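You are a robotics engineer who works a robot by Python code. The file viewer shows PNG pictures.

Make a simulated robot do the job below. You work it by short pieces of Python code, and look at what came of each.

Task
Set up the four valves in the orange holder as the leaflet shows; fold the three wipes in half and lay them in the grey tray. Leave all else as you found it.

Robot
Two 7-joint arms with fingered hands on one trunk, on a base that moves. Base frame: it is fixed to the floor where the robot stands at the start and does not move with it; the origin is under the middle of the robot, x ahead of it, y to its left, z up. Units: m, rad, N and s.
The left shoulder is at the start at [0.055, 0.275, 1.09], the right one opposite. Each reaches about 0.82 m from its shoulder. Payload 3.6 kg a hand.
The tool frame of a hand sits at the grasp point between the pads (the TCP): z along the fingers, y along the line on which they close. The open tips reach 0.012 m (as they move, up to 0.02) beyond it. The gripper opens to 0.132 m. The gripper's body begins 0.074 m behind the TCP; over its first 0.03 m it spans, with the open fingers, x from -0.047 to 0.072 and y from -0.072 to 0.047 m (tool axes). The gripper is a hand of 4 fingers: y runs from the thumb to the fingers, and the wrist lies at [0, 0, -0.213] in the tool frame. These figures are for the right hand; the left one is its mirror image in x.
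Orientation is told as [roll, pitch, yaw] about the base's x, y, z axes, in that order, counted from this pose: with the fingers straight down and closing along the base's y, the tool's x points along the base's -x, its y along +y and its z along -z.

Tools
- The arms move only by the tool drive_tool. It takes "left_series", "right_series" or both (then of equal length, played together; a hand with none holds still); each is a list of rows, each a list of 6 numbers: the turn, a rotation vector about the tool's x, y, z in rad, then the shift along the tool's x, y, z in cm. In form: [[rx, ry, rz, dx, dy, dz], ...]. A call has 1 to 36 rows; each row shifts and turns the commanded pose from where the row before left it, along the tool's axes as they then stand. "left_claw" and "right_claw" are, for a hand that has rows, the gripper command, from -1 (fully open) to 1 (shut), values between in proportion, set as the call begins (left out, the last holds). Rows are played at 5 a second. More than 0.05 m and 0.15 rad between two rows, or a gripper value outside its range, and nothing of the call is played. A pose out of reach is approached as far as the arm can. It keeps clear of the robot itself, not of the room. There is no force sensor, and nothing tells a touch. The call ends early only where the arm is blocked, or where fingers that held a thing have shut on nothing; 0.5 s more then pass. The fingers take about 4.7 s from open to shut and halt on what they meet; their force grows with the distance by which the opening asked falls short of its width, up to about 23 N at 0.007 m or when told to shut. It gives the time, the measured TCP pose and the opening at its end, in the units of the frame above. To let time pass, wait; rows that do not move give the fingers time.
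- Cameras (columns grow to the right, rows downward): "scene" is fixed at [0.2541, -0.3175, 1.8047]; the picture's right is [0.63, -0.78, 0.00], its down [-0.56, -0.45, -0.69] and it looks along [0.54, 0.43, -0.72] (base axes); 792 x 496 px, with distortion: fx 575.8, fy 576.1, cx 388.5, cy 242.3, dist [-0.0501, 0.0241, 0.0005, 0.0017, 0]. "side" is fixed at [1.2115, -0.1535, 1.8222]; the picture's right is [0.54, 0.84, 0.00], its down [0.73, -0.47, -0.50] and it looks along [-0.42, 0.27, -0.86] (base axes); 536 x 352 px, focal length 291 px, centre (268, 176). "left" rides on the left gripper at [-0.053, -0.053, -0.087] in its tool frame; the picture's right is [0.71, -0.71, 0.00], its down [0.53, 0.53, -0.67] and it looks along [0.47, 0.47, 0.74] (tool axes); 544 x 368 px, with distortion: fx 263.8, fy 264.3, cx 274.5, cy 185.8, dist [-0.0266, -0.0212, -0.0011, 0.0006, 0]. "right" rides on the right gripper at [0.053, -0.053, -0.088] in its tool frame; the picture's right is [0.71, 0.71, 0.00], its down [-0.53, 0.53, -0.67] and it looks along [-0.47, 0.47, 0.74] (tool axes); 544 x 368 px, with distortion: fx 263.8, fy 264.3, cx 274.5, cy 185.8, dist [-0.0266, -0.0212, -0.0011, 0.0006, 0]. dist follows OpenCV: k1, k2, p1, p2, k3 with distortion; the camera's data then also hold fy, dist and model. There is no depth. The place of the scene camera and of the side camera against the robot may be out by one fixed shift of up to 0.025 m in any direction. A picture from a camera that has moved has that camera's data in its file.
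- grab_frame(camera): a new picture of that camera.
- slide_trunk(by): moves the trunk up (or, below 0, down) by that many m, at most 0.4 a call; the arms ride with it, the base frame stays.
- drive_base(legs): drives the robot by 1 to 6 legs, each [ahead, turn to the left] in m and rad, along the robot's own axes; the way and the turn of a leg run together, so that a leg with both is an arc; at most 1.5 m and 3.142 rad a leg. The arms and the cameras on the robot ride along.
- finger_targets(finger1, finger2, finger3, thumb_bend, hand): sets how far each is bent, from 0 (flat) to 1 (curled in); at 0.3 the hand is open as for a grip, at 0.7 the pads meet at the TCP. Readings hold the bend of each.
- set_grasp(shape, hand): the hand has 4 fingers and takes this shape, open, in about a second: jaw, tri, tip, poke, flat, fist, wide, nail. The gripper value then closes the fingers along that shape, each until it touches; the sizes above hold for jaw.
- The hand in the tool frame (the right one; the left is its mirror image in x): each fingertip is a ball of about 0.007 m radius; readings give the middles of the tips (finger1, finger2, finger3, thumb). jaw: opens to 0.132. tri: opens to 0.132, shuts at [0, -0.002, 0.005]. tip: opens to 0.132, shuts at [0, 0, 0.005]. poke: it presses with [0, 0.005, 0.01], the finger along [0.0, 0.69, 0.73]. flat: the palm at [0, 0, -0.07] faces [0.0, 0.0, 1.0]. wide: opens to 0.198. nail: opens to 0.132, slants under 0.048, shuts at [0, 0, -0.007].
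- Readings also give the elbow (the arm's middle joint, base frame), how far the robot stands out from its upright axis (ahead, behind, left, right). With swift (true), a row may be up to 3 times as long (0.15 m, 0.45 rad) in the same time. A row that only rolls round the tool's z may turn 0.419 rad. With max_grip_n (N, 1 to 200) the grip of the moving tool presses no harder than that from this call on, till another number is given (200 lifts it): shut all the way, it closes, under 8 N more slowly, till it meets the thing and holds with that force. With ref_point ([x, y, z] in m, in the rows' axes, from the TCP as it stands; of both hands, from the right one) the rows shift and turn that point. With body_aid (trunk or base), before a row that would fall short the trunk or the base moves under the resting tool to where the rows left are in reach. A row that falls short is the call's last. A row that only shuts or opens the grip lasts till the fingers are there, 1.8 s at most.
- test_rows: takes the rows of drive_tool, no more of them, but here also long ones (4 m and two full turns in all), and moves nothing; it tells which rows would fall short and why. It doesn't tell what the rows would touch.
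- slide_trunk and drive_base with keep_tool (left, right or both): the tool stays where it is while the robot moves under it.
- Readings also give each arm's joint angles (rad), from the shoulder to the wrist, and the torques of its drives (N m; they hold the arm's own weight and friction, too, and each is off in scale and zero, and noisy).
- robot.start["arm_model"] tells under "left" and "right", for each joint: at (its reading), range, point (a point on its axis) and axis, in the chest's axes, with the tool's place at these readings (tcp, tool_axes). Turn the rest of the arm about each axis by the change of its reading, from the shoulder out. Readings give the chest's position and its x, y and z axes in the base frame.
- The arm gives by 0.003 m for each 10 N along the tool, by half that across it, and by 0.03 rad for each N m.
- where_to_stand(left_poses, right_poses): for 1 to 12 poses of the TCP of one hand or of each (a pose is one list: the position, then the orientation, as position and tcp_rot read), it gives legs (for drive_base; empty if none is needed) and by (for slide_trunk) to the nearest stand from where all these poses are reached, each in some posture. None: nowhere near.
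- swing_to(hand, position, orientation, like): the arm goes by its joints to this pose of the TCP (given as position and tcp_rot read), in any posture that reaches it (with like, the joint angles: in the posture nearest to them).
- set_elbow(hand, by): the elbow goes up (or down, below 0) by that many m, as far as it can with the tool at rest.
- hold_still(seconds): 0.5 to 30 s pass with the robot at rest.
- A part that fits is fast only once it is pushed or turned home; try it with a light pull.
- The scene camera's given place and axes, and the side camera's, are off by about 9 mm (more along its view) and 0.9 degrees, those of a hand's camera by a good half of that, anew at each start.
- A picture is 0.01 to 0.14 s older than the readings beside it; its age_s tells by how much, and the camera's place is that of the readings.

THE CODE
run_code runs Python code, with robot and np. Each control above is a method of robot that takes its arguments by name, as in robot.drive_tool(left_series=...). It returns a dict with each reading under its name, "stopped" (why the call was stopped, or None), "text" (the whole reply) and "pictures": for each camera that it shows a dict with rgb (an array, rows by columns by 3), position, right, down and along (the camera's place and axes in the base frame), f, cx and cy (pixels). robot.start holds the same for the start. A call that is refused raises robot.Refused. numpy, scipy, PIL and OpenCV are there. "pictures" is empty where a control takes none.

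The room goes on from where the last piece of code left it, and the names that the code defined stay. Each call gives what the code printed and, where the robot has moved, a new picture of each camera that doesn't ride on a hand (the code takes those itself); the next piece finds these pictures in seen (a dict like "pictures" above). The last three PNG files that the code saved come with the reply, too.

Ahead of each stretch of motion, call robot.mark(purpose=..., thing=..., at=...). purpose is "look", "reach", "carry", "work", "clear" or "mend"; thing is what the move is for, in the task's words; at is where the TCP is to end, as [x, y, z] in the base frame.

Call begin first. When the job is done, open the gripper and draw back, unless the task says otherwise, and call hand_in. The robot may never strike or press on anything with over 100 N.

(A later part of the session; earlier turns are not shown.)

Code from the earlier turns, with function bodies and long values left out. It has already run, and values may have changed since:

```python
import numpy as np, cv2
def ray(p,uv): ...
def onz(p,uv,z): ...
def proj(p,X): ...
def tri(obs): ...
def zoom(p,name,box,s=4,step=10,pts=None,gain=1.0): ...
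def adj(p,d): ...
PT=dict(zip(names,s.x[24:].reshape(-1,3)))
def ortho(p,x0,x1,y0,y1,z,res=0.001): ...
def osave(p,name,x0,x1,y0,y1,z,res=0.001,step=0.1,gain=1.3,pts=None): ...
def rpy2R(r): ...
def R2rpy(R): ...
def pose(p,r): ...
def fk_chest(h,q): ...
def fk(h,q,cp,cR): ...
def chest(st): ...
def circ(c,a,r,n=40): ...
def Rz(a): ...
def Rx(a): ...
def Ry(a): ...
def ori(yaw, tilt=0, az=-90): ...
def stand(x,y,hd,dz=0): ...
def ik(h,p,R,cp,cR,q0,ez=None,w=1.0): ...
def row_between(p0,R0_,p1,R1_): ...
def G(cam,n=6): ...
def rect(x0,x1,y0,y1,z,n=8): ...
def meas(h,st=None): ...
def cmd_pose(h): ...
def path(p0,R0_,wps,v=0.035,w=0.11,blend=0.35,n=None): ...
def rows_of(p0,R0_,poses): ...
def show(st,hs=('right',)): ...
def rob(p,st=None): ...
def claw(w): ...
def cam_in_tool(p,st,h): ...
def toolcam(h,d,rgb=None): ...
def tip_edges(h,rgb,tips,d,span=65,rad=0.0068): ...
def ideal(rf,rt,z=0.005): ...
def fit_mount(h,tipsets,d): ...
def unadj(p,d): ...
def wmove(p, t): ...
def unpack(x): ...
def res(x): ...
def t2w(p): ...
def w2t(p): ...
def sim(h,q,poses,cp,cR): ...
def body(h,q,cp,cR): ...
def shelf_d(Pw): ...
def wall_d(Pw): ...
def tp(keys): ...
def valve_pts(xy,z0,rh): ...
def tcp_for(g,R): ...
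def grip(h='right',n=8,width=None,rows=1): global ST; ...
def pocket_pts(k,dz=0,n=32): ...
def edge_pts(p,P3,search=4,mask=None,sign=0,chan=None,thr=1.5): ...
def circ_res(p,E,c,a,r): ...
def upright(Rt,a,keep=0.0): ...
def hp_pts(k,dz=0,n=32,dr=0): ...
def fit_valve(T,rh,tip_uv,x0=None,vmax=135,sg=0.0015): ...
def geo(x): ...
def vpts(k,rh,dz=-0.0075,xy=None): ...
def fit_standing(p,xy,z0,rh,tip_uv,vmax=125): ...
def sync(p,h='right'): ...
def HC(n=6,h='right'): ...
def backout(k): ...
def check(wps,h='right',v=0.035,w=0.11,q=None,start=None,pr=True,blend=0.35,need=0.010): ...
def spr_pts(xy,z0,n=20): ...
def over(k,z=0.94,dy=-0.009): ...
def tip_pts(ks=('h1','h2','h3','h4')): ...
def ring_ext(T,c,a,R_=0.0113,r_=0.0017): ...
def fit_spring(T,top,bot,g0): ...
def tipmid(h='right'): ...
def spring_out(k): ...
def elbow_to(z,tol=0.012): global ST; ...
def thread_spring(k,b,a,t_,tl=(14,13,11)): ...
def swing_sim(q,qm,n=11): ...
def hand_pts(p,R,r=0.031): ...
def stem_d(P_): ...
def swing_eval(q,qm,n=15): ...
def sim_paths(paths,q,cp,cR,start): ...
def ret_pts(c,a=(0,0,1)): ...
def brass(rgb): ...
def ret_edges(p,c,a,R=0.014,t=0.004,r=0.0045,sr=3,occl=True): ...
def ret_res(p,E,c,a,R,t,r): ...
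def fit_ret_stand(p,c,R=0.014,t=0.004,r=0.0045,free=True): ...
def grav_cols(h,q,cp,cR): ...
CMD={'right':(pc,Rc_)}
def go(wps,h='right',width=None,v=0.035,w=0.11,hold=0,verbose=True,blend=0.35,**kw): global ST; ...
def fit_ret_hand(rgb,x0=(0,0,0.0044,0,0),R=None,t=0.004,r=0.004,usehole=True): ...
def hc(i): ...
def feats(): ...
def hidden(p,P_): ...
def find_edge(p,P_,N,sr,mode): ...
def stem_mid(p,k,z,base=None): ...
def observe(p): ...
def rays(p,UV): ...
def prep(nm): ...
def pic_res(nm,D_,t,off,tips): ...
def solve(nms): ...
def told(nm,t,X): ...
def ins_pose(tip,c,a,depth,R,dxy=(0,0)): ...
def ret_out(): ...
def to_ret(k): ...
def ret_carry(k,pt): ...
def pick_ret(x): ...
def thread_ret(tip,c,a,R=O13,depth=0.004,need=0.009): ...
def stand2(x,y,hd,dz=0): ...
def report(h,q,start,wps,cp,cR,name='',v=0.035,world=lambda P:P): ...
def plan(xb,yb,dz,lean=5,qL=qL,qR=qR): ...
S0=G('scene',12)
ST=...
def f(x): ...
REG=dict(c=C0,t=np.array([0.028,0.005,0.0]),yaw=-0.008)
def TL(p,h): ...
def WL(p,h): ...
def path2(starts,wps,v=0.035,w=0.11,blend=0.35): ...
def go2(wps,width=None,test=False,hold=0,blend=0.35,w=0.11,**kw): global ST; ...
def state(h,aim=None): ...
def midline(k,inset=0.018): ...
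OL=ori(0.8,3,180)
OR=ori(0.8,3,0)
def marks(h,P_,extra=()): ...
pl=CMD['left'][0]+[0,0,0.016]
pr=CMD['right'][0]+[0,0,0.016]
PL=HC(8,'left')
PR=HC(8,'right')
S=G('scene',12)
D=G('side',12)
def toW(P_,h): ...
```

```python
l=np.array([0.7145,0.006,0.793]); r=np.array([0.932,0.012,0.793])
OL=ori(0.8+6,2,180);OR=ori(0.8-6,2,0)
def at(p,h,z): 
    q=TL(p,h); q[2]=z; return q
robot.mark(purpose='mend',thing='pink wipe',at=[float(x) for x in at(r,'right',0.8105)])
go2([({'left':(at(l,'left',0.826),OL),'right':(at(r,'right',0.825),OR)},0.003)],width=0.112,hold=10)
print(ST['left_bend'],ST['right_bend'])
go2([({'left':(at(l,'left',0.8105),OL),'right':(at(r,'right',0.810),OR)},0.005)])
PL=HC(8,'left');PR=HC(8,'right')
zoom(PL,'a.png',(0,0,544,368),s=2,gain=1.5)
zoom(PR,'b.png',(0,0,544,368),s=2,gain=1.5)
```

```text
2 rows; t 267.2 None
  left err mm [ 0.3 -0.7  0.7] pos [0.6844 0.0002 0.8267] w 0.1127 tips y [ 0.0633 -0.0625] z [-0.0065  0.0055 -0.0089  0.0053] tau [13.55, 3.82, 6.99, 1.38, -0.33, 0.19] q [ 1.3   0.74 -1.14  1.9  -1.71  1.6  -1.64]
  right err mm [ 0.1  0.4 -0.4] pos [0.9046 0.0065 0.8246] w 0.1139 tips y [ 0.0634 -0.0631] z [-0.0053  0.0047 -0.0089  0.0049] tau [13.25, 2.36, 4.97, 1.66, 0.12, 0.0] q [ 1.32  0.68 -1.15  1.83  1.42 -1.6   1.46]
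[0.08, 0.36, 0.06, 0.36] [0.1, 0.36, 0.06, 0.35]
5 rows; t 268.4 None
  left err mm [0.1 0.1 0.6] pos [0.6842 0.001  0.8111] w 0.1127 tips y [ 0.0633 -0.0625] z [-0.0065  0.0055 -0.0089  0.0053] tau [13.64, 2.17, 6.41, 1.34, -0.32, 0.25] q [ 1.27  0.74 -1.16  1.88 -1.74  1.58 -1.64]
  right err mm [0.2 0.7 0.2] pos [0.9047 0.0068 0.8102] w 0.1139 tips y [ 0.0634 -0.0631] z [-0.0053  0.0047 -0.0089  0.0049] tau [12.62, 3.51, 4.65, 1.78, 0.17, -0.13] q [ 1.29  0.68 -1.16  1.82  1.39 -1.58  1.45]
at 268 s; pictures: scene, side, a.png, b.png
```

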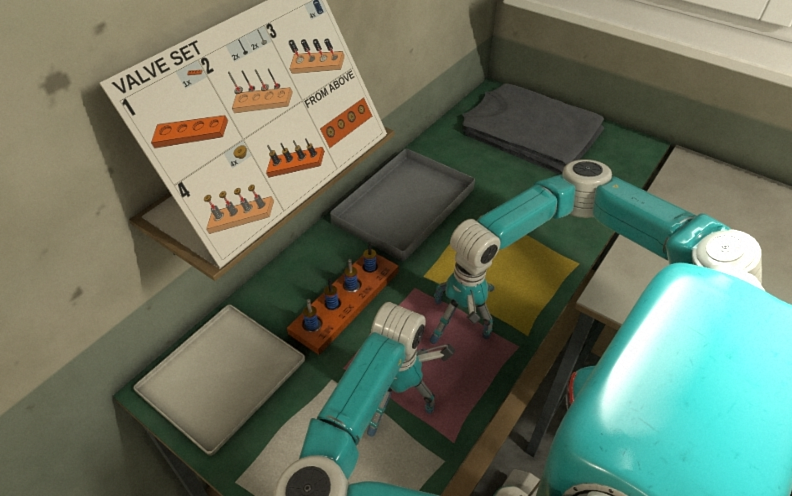

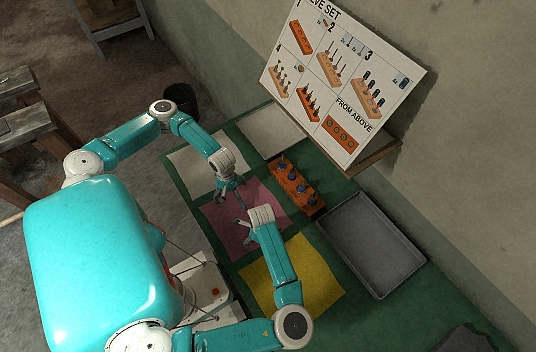

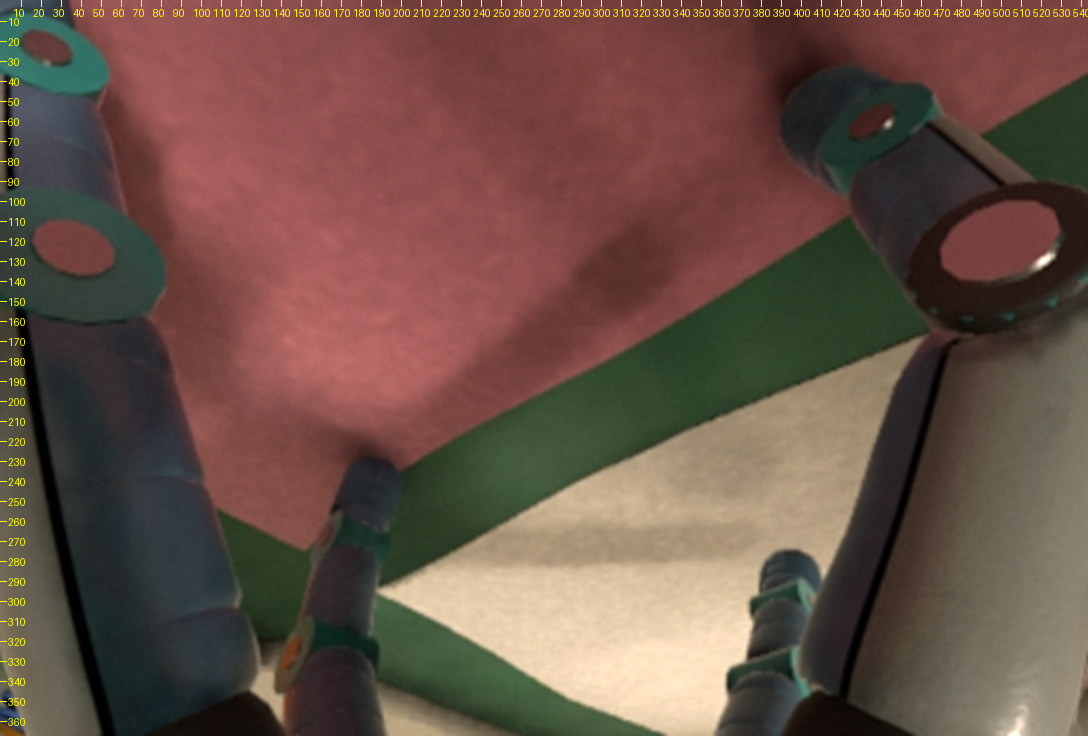

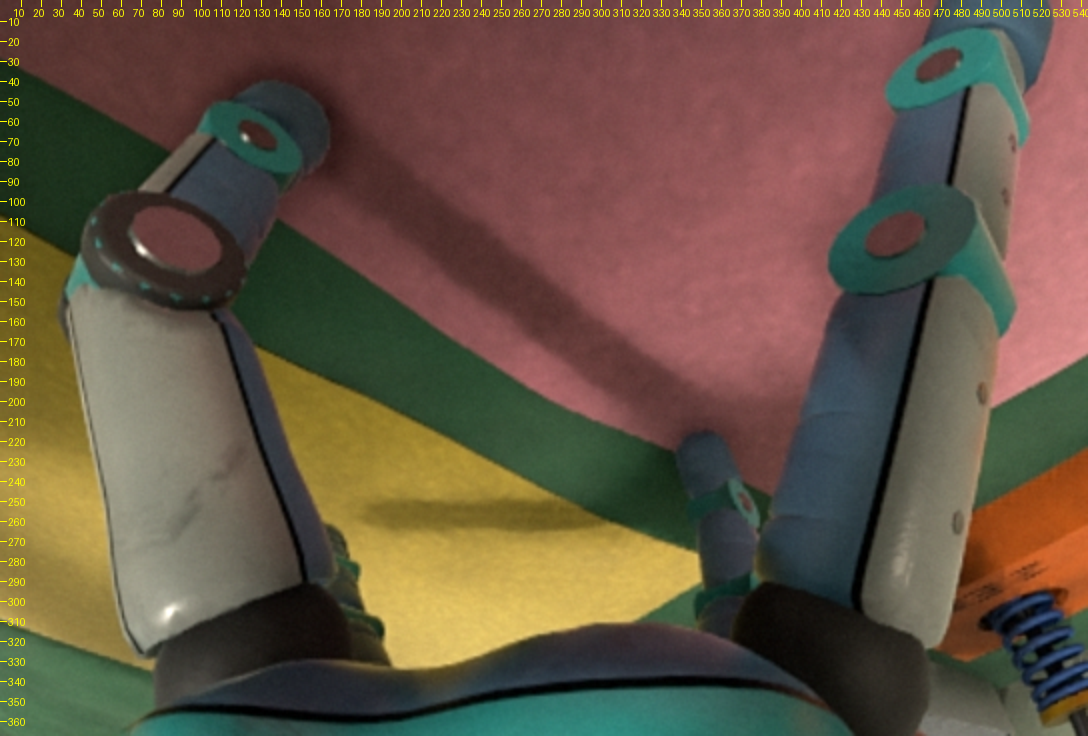

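```python
robot.mark(purpose='work',thing='pink wipe',at=[float(x) for x in at(r,'right',0.8084)])
go2([({'left':(at(l,'left',0.8090),OL),'right':(at(r,'right',0.8084),OR)},0.005)],width=0.066,hold=6)
PL=HC(8,'left');PR=HC(8,'right')
zoom(PL,'a.png',(0,0,544,368),s=2,gain=1.5)
zoom(PR,'b.png',(0,0,544,368),s=2,gain=1.5)
```

```text
2 rows; t 270.3 stopped in row 1 (left hand): the held thing left the tool; the commanded pose is now the measured one
  left err mm [ 0.8 -0.8  1.8] pos [0.6849 0.0001 0.8108] w 0.06 tips y [ 0.0359 -0.0366] z [-0.0079  0.005  -0.0085  0.0046] tau [13.62, 3.68, 6.34, 0.99, -0.13, 0.35] q [ 1.27  0.74 -1.16  1.88 -1.74  1.58 -1.64]
  right err mm [0.2 0.5 0.4] pos [0.9047 0.0066 0.8088] w 0.043 tips y [ 0.015  -0.0204] z [-0.0048 -0.0008 -0.0047  0.002 ] tau [12.24, 2.14, 5.21, 1.48, 0.06, 0.03] q [ 1.29  0.68 -1.17  1.82  1.38 -1.58  1.45]
at 271 s; pictures: scene, side, a.png, b.png
```

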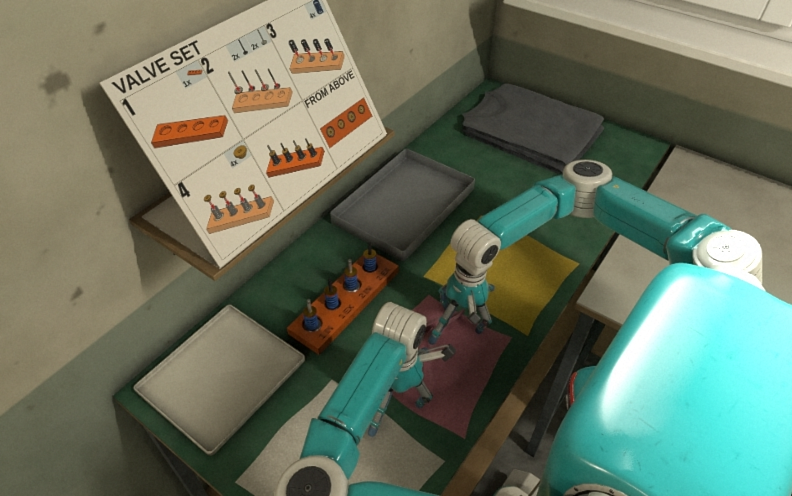

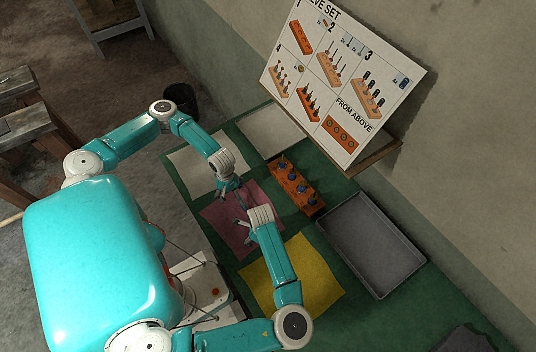

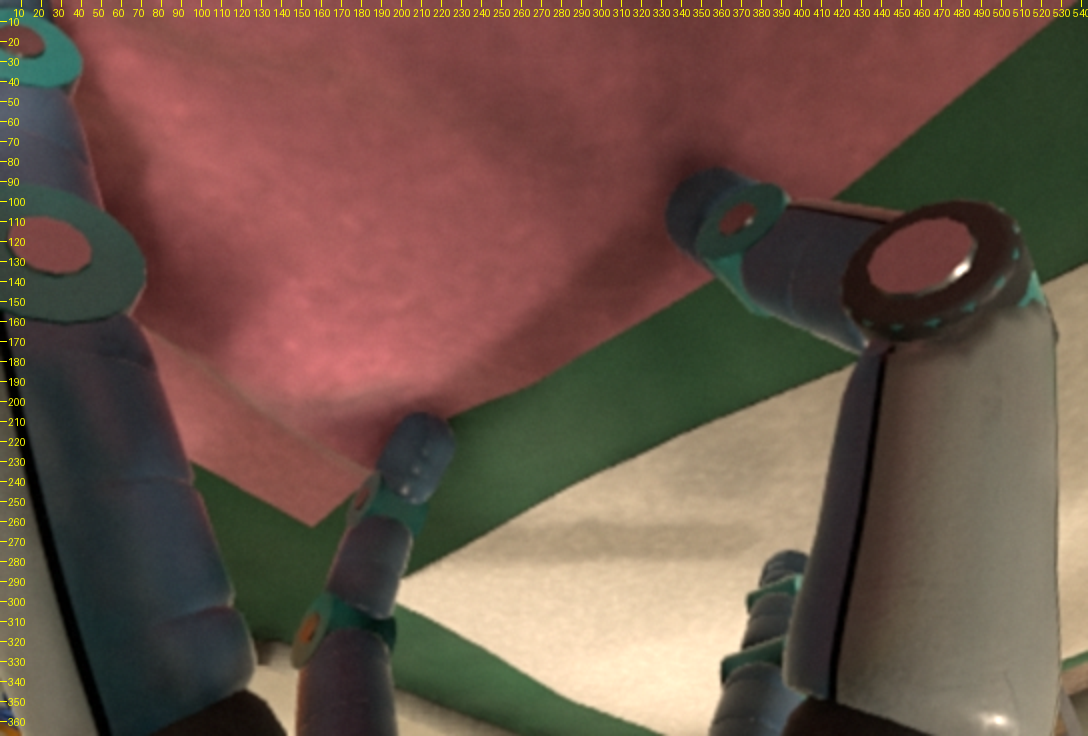

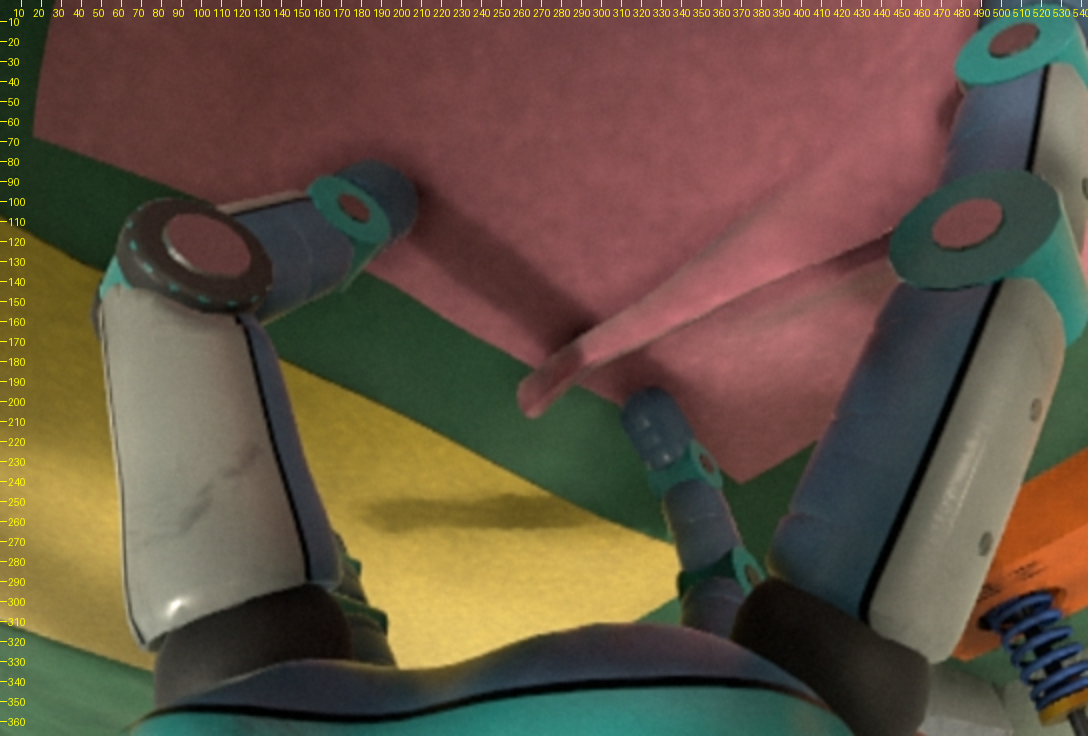

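```python
r_=robot.grab_frame(camera='right'); print([k for k in r_.keys()]); print(r_['text'][:600])
S=G('scene',12);D=G('side',12)
osave(S,'a.png',0.6,1.05,-0.2,0.25,0.795,res=0.0005,step=0.05,gain=1.9,pts=[PT['p'+c] for c in 'ABCD'])
osave(D,'b.png',0.6,1.05,-0.2,0.25,0.795,res=0.0005,step=0.05,gain=1.9,pts=[PT['p'+c] for c in 'ABCD'])
zoom(PL,'c.png',(20,100,300,300),s=4,gain=1.8)
```

```text
['stopped', 'text', 'taken', 'pictures']
taken
at 271 s; pictures: a.png, b.png, c.png
```

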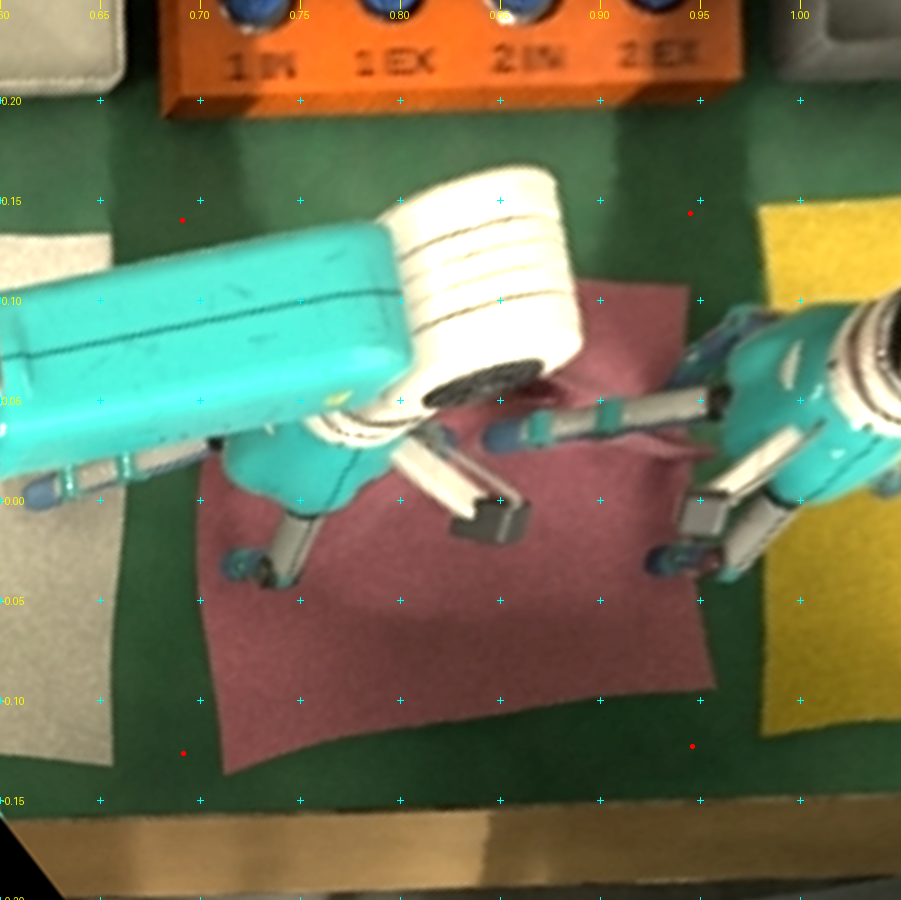

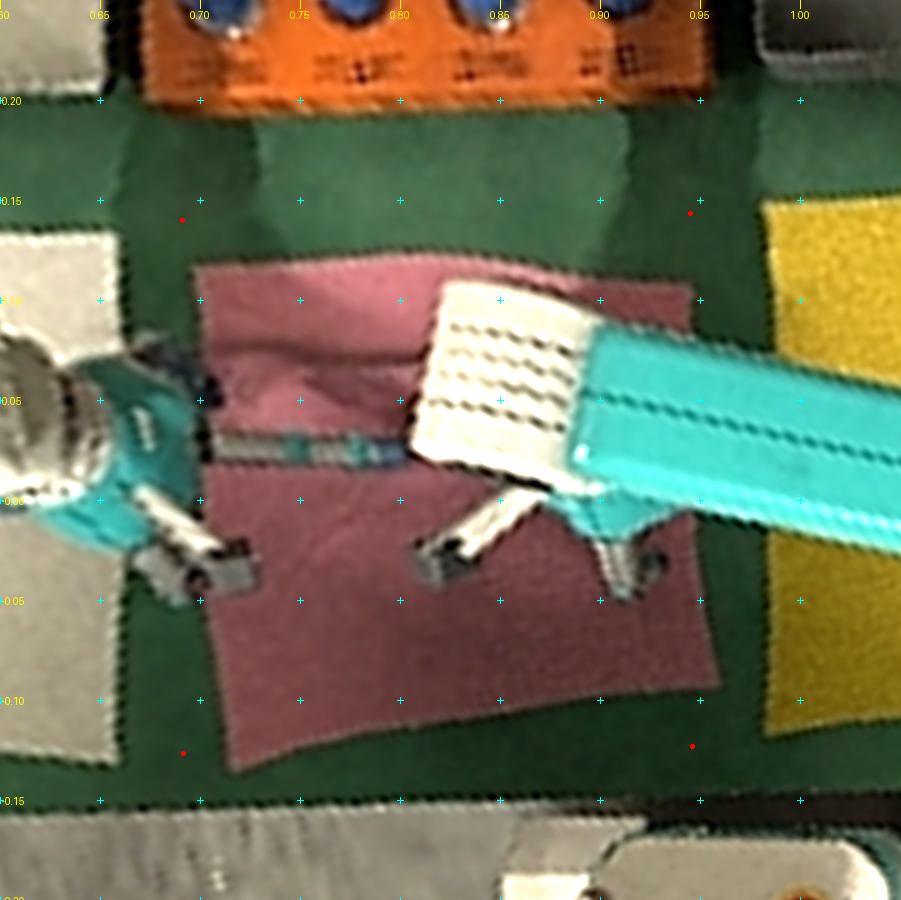

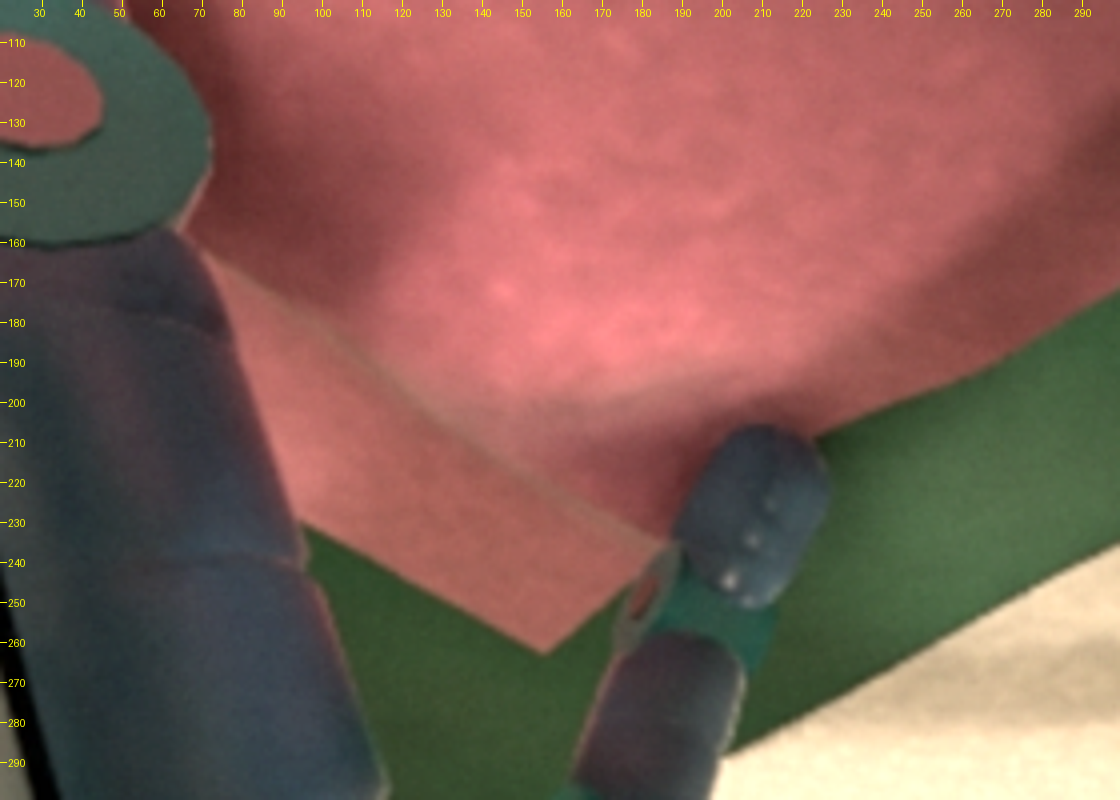

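```python
PRw=toW(PR,'right');PLw=toW(PL,'left')
uvS=proj(S,np.array([0.954,0.024,0.795])); print(uvS)
print('crest end',tri([(PRw,(264,203)),(S,uvS)]))
for nm,uv in dict(pB=(16,67),base_near=(266,182),base_far=(289,192),pA=(371,240)).items(): print(nm,np.round(onz(PRw,uv,0.794),4))
print('pC',np.round(onz(PLw,(155,262.5),0.794),4))
zoom(S,'a.png',(400,285,480,345),s=12,gain=2.0)
zoom(PR,'b.png',(220,100,460,250),s=5,gain=1.6)
# edge profile of the white wipe's right edge in the left picture
import matplotlib
```

```text
[462.6016 309.9812]
crest end (array([0.941 , 0.0162, 0.8171]), [0.0021, 0.0021])
pB [ 0.962  -0.0952  0.794 ]
base_near [0.9486 0.0214 0.794 ]
base_far [0.9465 0.0359 0.794 ]
pA [0.946  0.1085 0.794 ]
pC [0.6976 0.1167 0.794 ]
Traceback (most recent call last):
  File "code138", line 9, in <module>
    import matplotlib
ModuleNotFoundError: No module named 'matplotlib'
at 271 s; pictures: a.png, b.png
```

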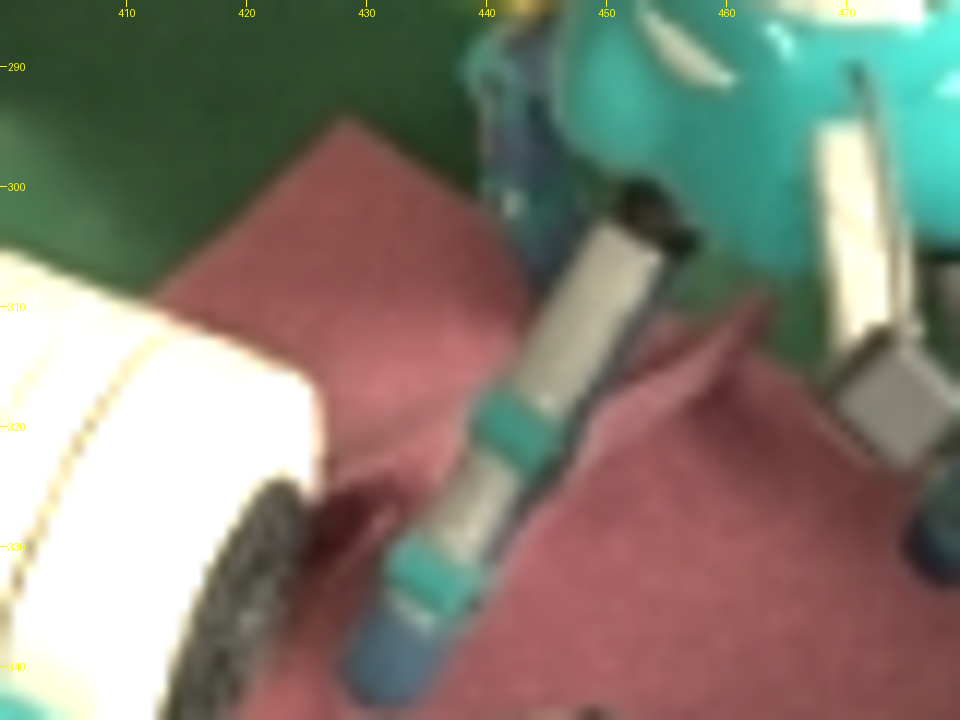

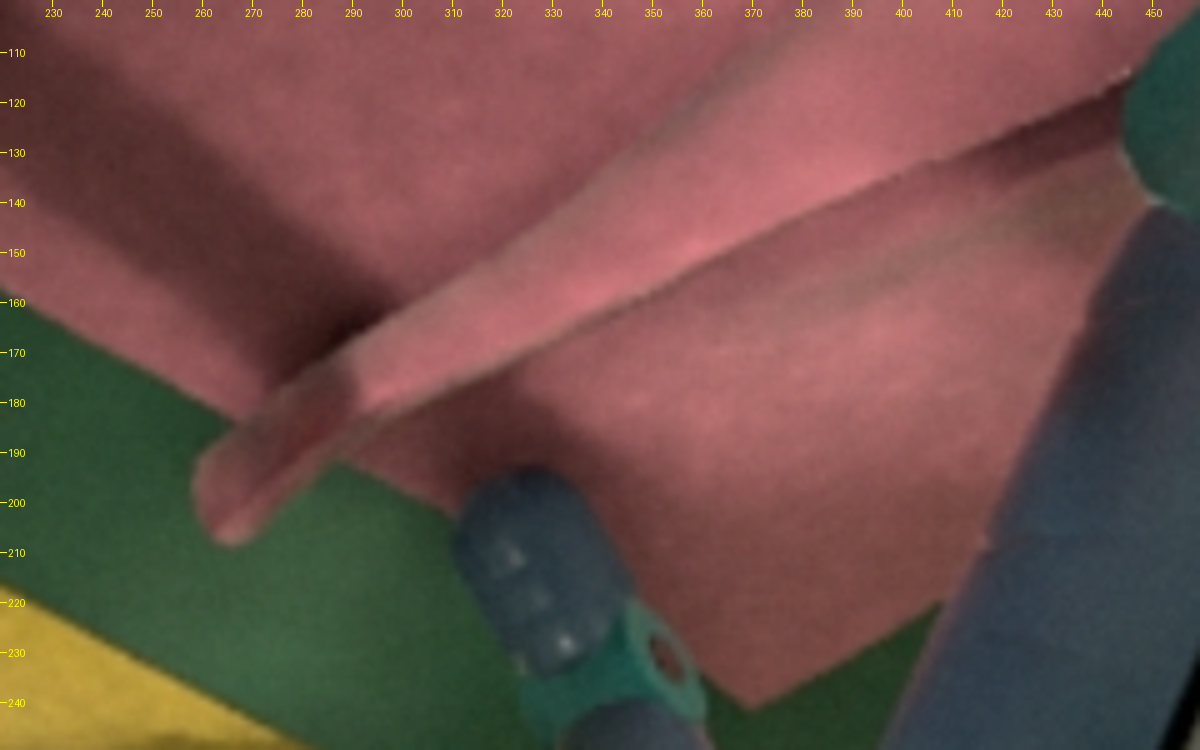

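```python
CMD['left']=cmd_pose('left');CMD['right']=cmd_pose('right'); print(CMD['left'][0],CMD['right'][0])
pr=CMD['right'][0].copy(); pr[1]+=0.004; pr[2]=0.8105
pl=CMD['left'][0].copy(); pl[2]=0.826
robot.mark(purpose='mend',thing='pink wipe',at=[float(x) for x in pl])
go2([({'left':(pl,OL),'right':(pr,OR)},0.008)],width={'right':0.0},hold=7)
PL=HC(8,'left');PR=HC(8,'right')
zoom(PL,'a.png',(0,0,544,368),s=2,gain=1.5)
zoom(PR,'b.png',(0,0,544,368),s=2,gain=1.5)
```

```text
[0.6849 0.0008 0.8106] [0.9049 0.0065 0.8089]
3 rows; t 273.4 None
  left err mm [-0.2 -0.1  0.1] pos [0.6847 0.0007 0.8261] w 0.0667 tips y [ 0.0404 -0.04  ] z [-0.0079  0.0057 -0.0096  0.004 ] tau [13.83, 3.09, 6.7, 1.08, -0.38, 0.23] q [ 1.3   0.74 -1.14  1.89 -1.71  1.6  -1.64]
  right err mm [-0.3  0.4  0.4] pos [0.9046 0.0109 0.8109] w 0.0681 tips y [ 0.042  -0.0403] z [-0.0095  0.0066 -0.0103  0.0053] tau [11.84, 2.34, 4.24, 1.75, 0.37, -0.04] q [ 1.3   0.67 -1.16  1.81  1.39 -1.58  1.44]
at 274 s; pictures: scene, side, a.png, b.png
```

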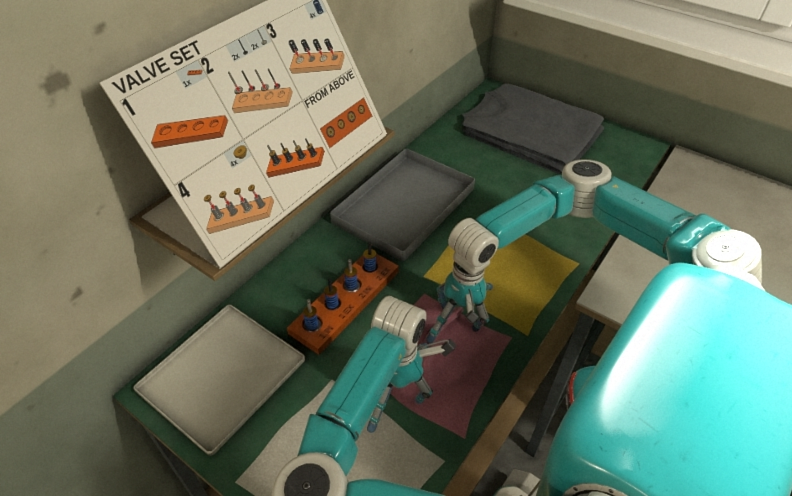

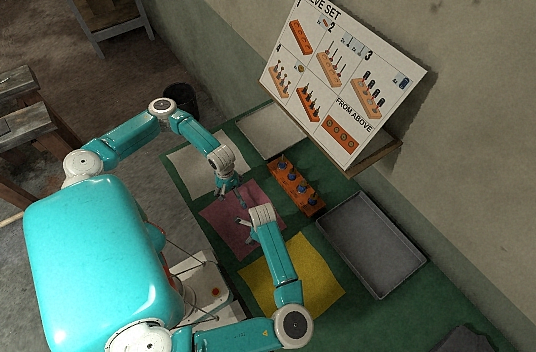

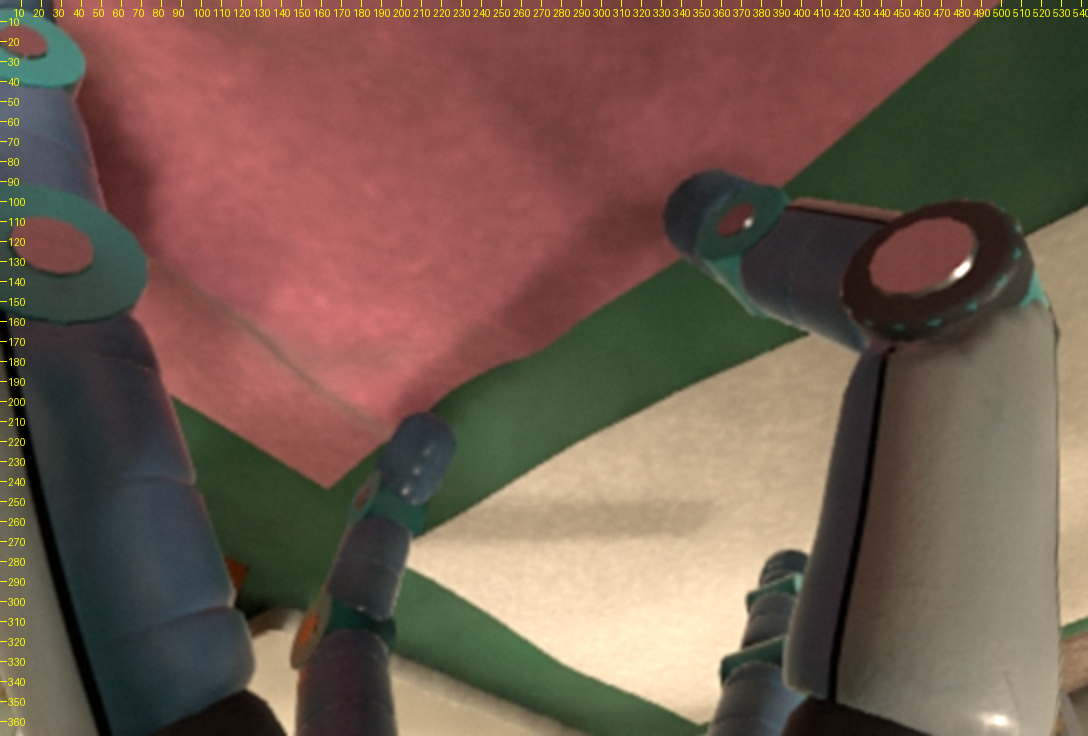

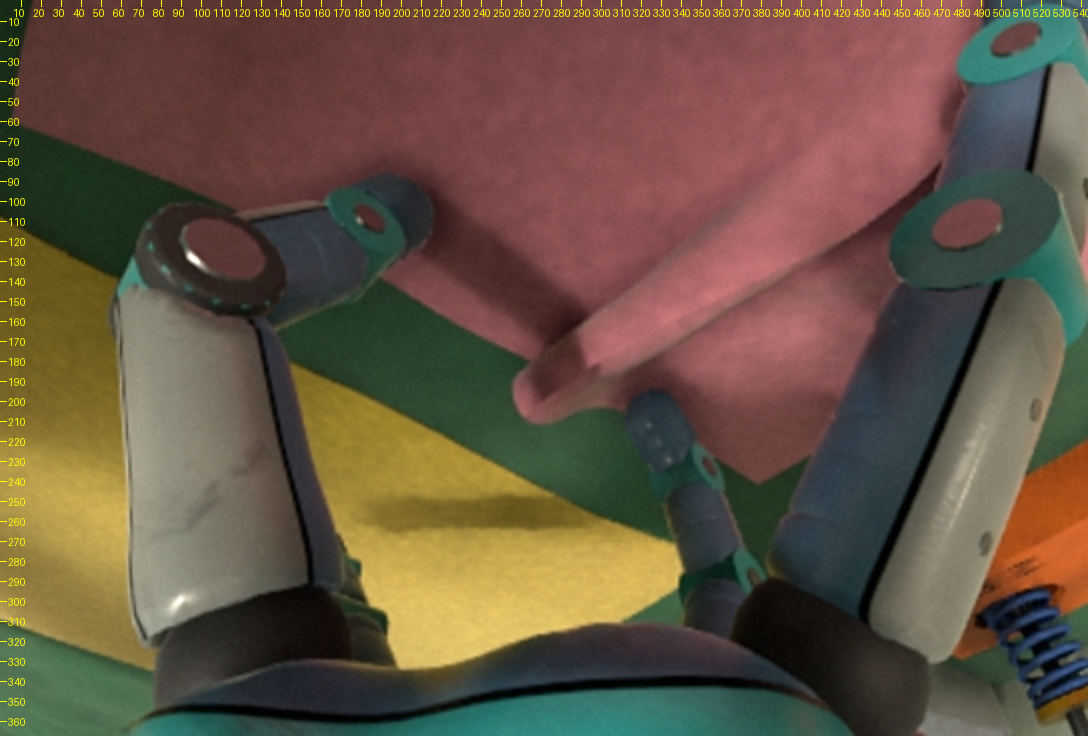

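```python
print(ST['text'][:1400])
ST=robot.hold_still(seconds=1.0)
state('right');print(ST['right_bend'],ST['right_fingertips'])
PR=HC(8,'right')
zoom(PR,'b.png',(0,0,544,368),s=2,gain=1.5,pts=marks('right',PR))
```

```text
clock: 273.4
left_position: [0.6847, 0.0005, 0.8259]
left_tcp_rot: [-0.009, -0.035, 0.122]
left_grip_width: 0.0667
left_shape: tip
left_bend: [0.06, 0.5, 0.05, 0.5]
left_fingertips: [[-0.0944, 0.0004, -0.0079], [0.0002, 0.0404, 0.0057], [0.0961, 0.0012, -0.0096], [0.0006, -0.04, 0.004]]
left_joint angles: [1.297, 0.745, -1.14, 1.894, -1.714, 1.597, -1.637]
left_joint torques: [13.83, 3.09, 6.7, 1.08, -0.38, 0.23, -0.06]
left_elbow: [0.3998, -0.0821, 1.0281]
right_position: [0.9046, 0.0109, 0.8109]
right_tcp_rot: [-0.002, 0.037, -0.092]
right_grip_width: 0.0681
right_shape: tip
right_bend: [0.06, 0.49, 0.04, 0.5]
right_fingertips: [[0.0962, 0.0001, -0.0095], [-0.0002, 0.042, 0.0066], [-0.0975, -0.0006, -0.0103], [0.0003, -0.0403, 0.0053]]
right_joint angles: [1.297, 0.672, -1.164, 1.806, 1.388, -1.576, 1.443]
right_joint torques: [11.84, 2.34, 4.24, 1.75, 0.37, -0.04, -0.01]
right_elbow: [1.187, -0.0811, 1.0192]
left joints allow a turn about the tool's z of: [1.396, -4.712]
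right joints allow a turn about the tool's z of: [1.745, -4.363]
trunk travel left (down, up): [-0.343, 0.333]
robot x, y, heading: [0.8003, -0.4235, 1.562]
stands out: [0.5, 0.26, 0.46, 0.44]
chest position: [0.801, -0.4063, 1.066]
chest axes: [[0.0075, 0.9977, -0.0675], [-1.0, 0.0076, 0.0], [0.0005, 0.0675, 0.9977]]
  right err mm [-0.4 -0.1  0.1] pos [0.9045 0.0104 0.8106] w 0.0658 tips y [ 0.0384 -0.0403] z [-0.0095  0.0046 -0.0103  0.0053] tau [12.27, 2.75, 4.74, 1.38, 0.08, 0.04] q [ 1.3   0.67 -1.16  1.81  1.39 -1.58  1.44]
[0.06, 0.5, 0.04, 0.5] [[0.0962, 0.0001, -0.0095], [0.0003, 0.0384, 0.0046], [-0.0975, -0.0006, -0.0103], [0.0003, -0.0403, 0.0053]]
at 276 s; pictures: scene, side, b.png
```

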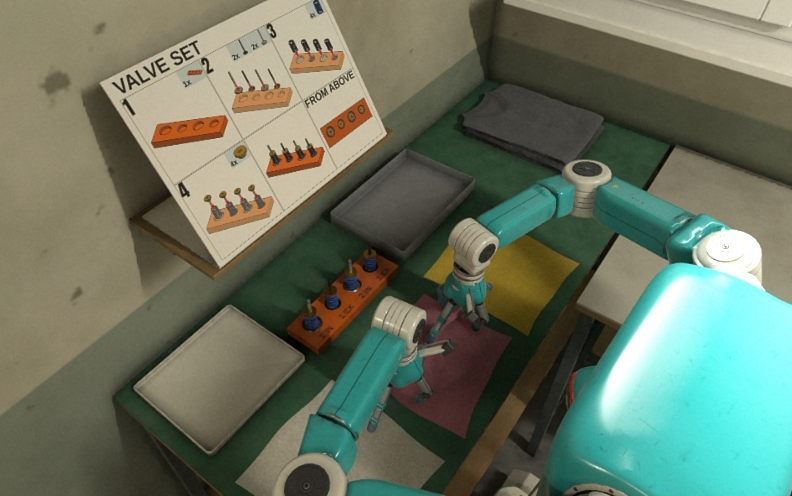

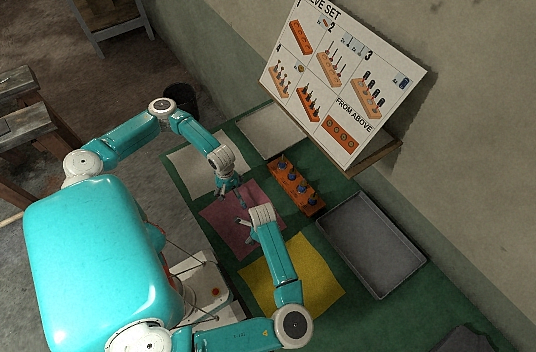

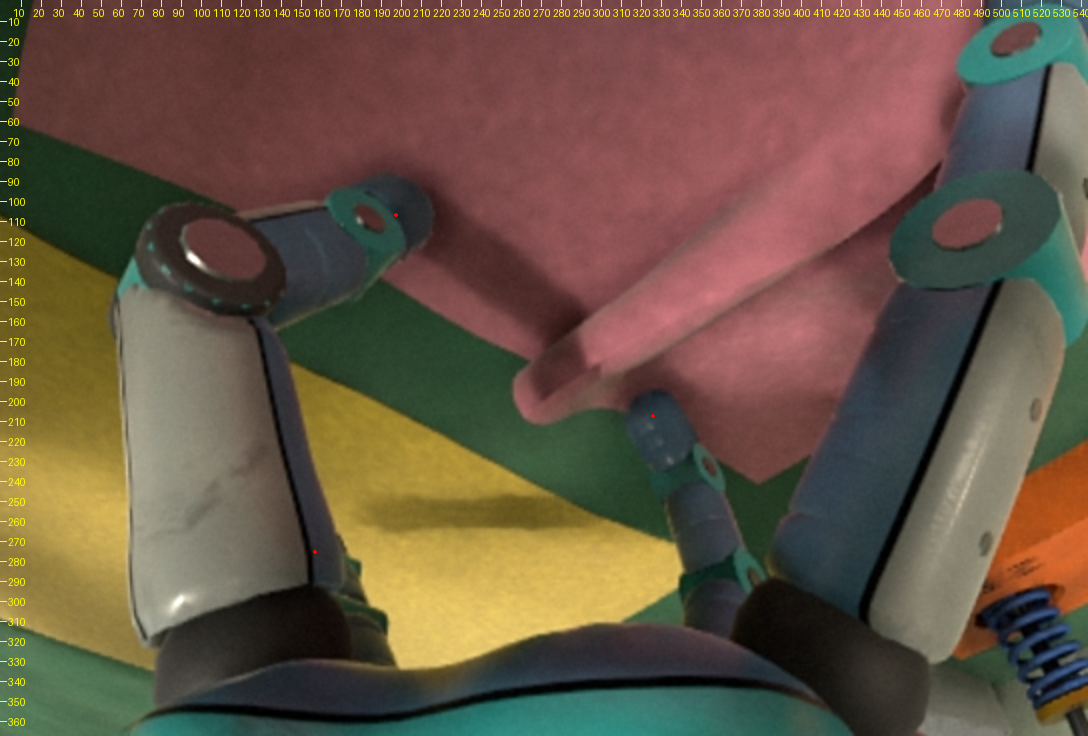

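```python
pr=CMD['right'][0].copy(); pr[2]=0.812
robot.mark(purpose='work',thing='pink wipe',at=[float(x) for x in pr])
go2([({'right':(pr,OR)},0.008)],width=0.0,hold=7)
print(ST['right_bend'])
PR=HC(8,'right')
zoom(PR,'b.png',(0,0,544,368),s=2,gain=1.5,pts=marks('right',PR))
```

```text
2 rows; t 278.1 None
  right err mm [-0.1 -0.1 -0.5] pos [0.9048 0.0104 0.8115] w 0.0662 tips y [ 0.0399 -0.0403] z [-0.0095  0.0061 -0.0103  0.0053] tau [12.97, 2.12, 5.03, 1.46, 0.08, 0.02] q [ 1.3   0.67 -1.16  1.81  1.39 -1.58  1.44]
[0.06, 0.5, 0.04, 0.5]
at 280 s; pictures: scene, side, b.png
```

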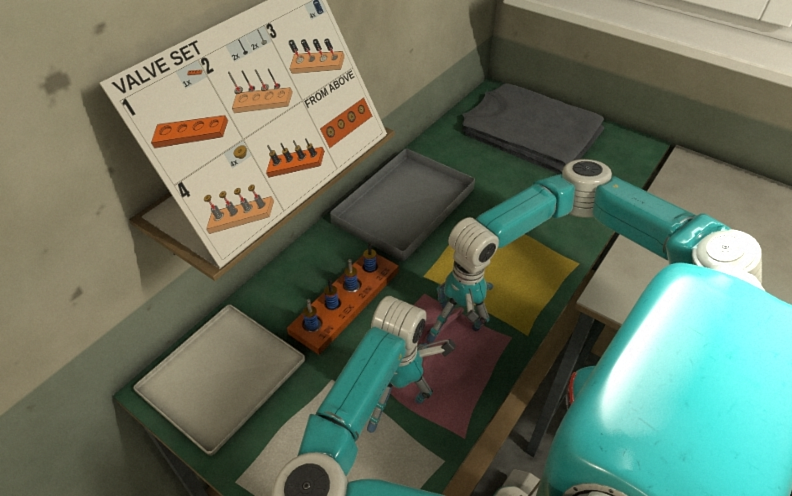

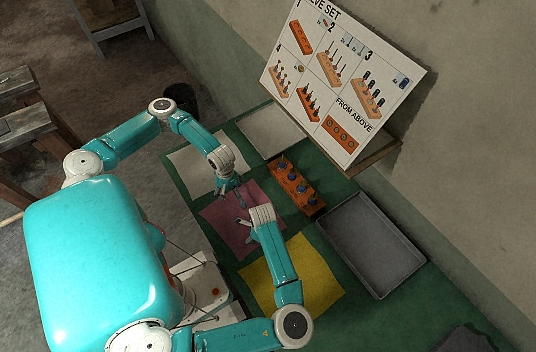

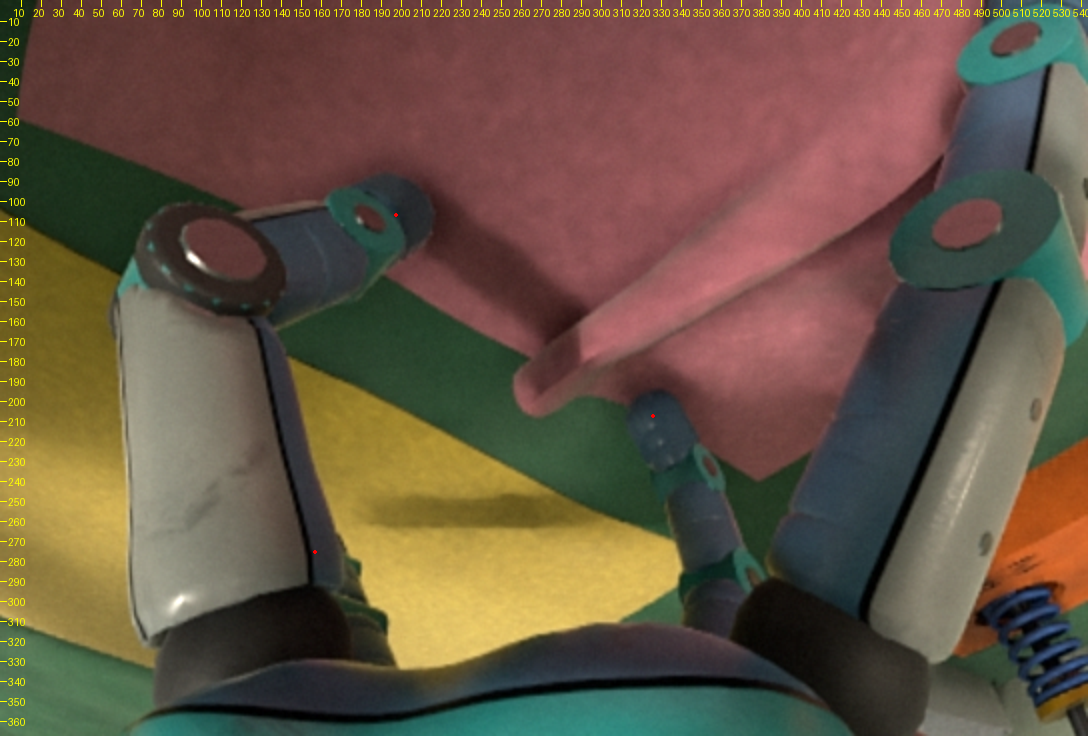

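```python
print(claw(0.0),claw(0.066),claw)
print(ST['text'][-700:])
print([k for k in ST.keys()])
```

```text
1.0 0.0 <function claw at 0x7f5535ab6de0>
right_grip_width: 0.0662
right_shape: tip
right_bend: [0.06, 0.5, 0.04, 0.5]
right_fingertips: [[0.0962, 0.0001, -0.0095], [-0.0007, 0.0399, 0.0061], [-0.0975, -0.0006, -0.0103], [0.0003, -0.0403, 0.0053]]
right_joint angles: [1.297, 0.674, -1.162, 1.808, 1.391, -1.578, 1.443]
right_joint torques: [12.97, 2.12, 5.03, 1.46, 0.08, 0.02, 0.01]
right_elbow: [1.187, -0.0811, 1.0192]
right joints allow a turn about the tool's z of: [1.745, -4.363]
trunk travel left (down, up): [-0.343, 0.333]
robot x, y, heading: [0.8003, -0.4235, 1.562]
stands out: [0.5, 0.26, 0.46, 0.44]
chest position: [0.801, -0.4063, 1.066]
chest axes: [[0.0075, 0.9977, -0.0675], [-1.0, 0.0075, 0.0], [0.0005, 0.0675, 0.9977]]
['stopped', 'text', 'clock', 'left_position', 'left_tcp_rot', 'left_grip_width', 'left_shape', 'left_bend', 'left_fingertips', 'left_joint angles', 'left_joint torques', 'left_elbow', 'right_position', 'right_tcp_rot', 'right_grip_width', 'right_shape', 'right_bend', 'right_fingertips', 'right_joint angles', 'right_joint torques', 'right_elbow', "right joints allow a turn about the tool's z of", 'trunk travel left (down, up)', 'robot x, y, heading', 'stands out', 'chest position', 'chest axes', 'pictures']
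at 280 s; pictures: none, as the robot has not moved
```

```python
pr=CMD['right'][0].copy(); pr[2]=0.8152
go2([({'right':(pr,OR)},0.008)],width=0.0,hold=6)
print(ST['right_bend'])
PR=HC(8,'right')
zoom(PR,'b.png',(0,0,544,368),s=2,gain=1.5,pts=marks('right',PR))
```

```text
2 rows; t 283.4 None
  right err mm [-0.6  0.  -0.2] pos [0.9043 0.0105 0.815 ] w 0.0662 tips y [ 0.0399 -0.0403] z [-0.0095  0.0061 -0.0103  0.0053] tau [13.12, 3.0, 4.77, 1.5, 0.14, -0.03] q [ 1.3   0.68 -1.16  1.81  1.4  -1.58  1.44]
[0.06, 0.5, 0.04, 0.5]
at 285 s; pictures: scene, side, b.png
```

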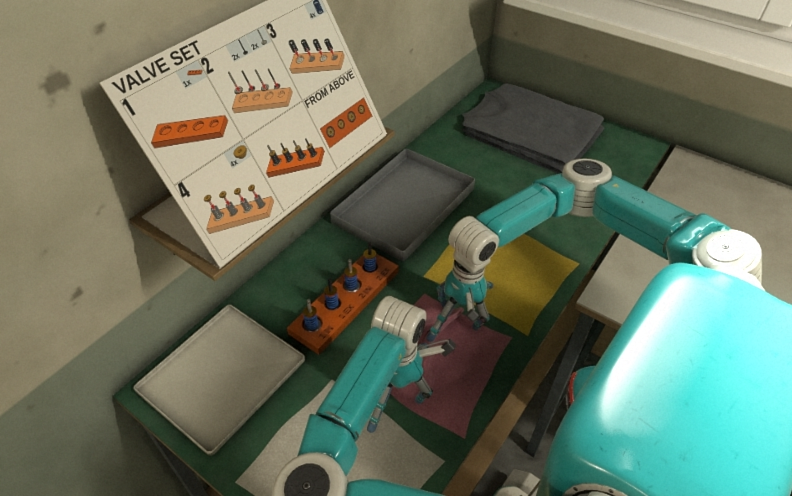

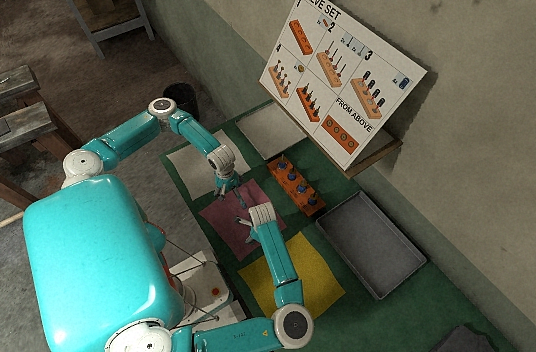

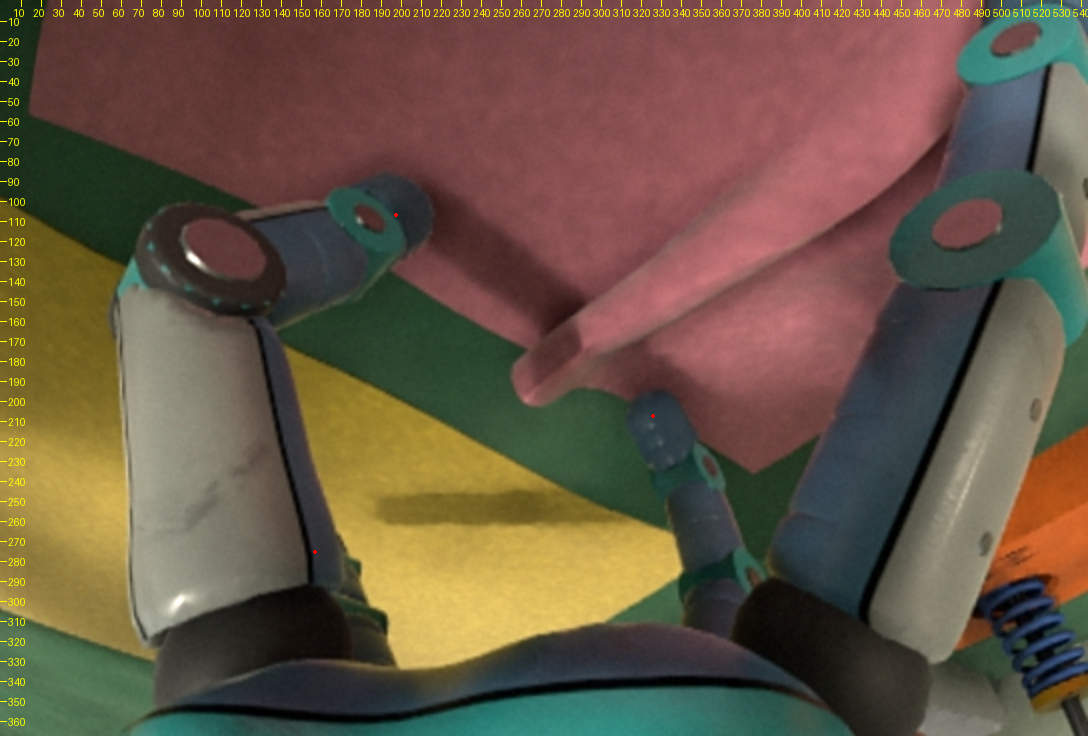

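```python
pr=CMD['right'][0].copy(); pr[2]=0.812
go2([({'right':(pr,OR)},0.008)],width=0.0,hold=6,max_grip_n=20)
print(ST['right_bend'])
PR=HC(8,'right')
zoom(PR,'b.png',(0,0,544,368),s=2,gain=1.5,pts=marks('right',PR))
```

```text
2 rows; t 288.6 None
  right err mm [-0.8  0.3 -0.3] pos [0.9041 0.0108 0.8117] w 0.0662 tips y [ 0.0399 -0.0403] z [-0.0095  0.0061 -0.0103  0.0053] tau [12.93, 2.69, 5.09, 1.72, 0.13, 0.03] q [ 1.3   0.67 -1.16  1.81  1.39 -1.58  1.44]
[0.06, 0.5, 0.04, 0.5]
at 290 s; pictures: scene, side, b.png
```

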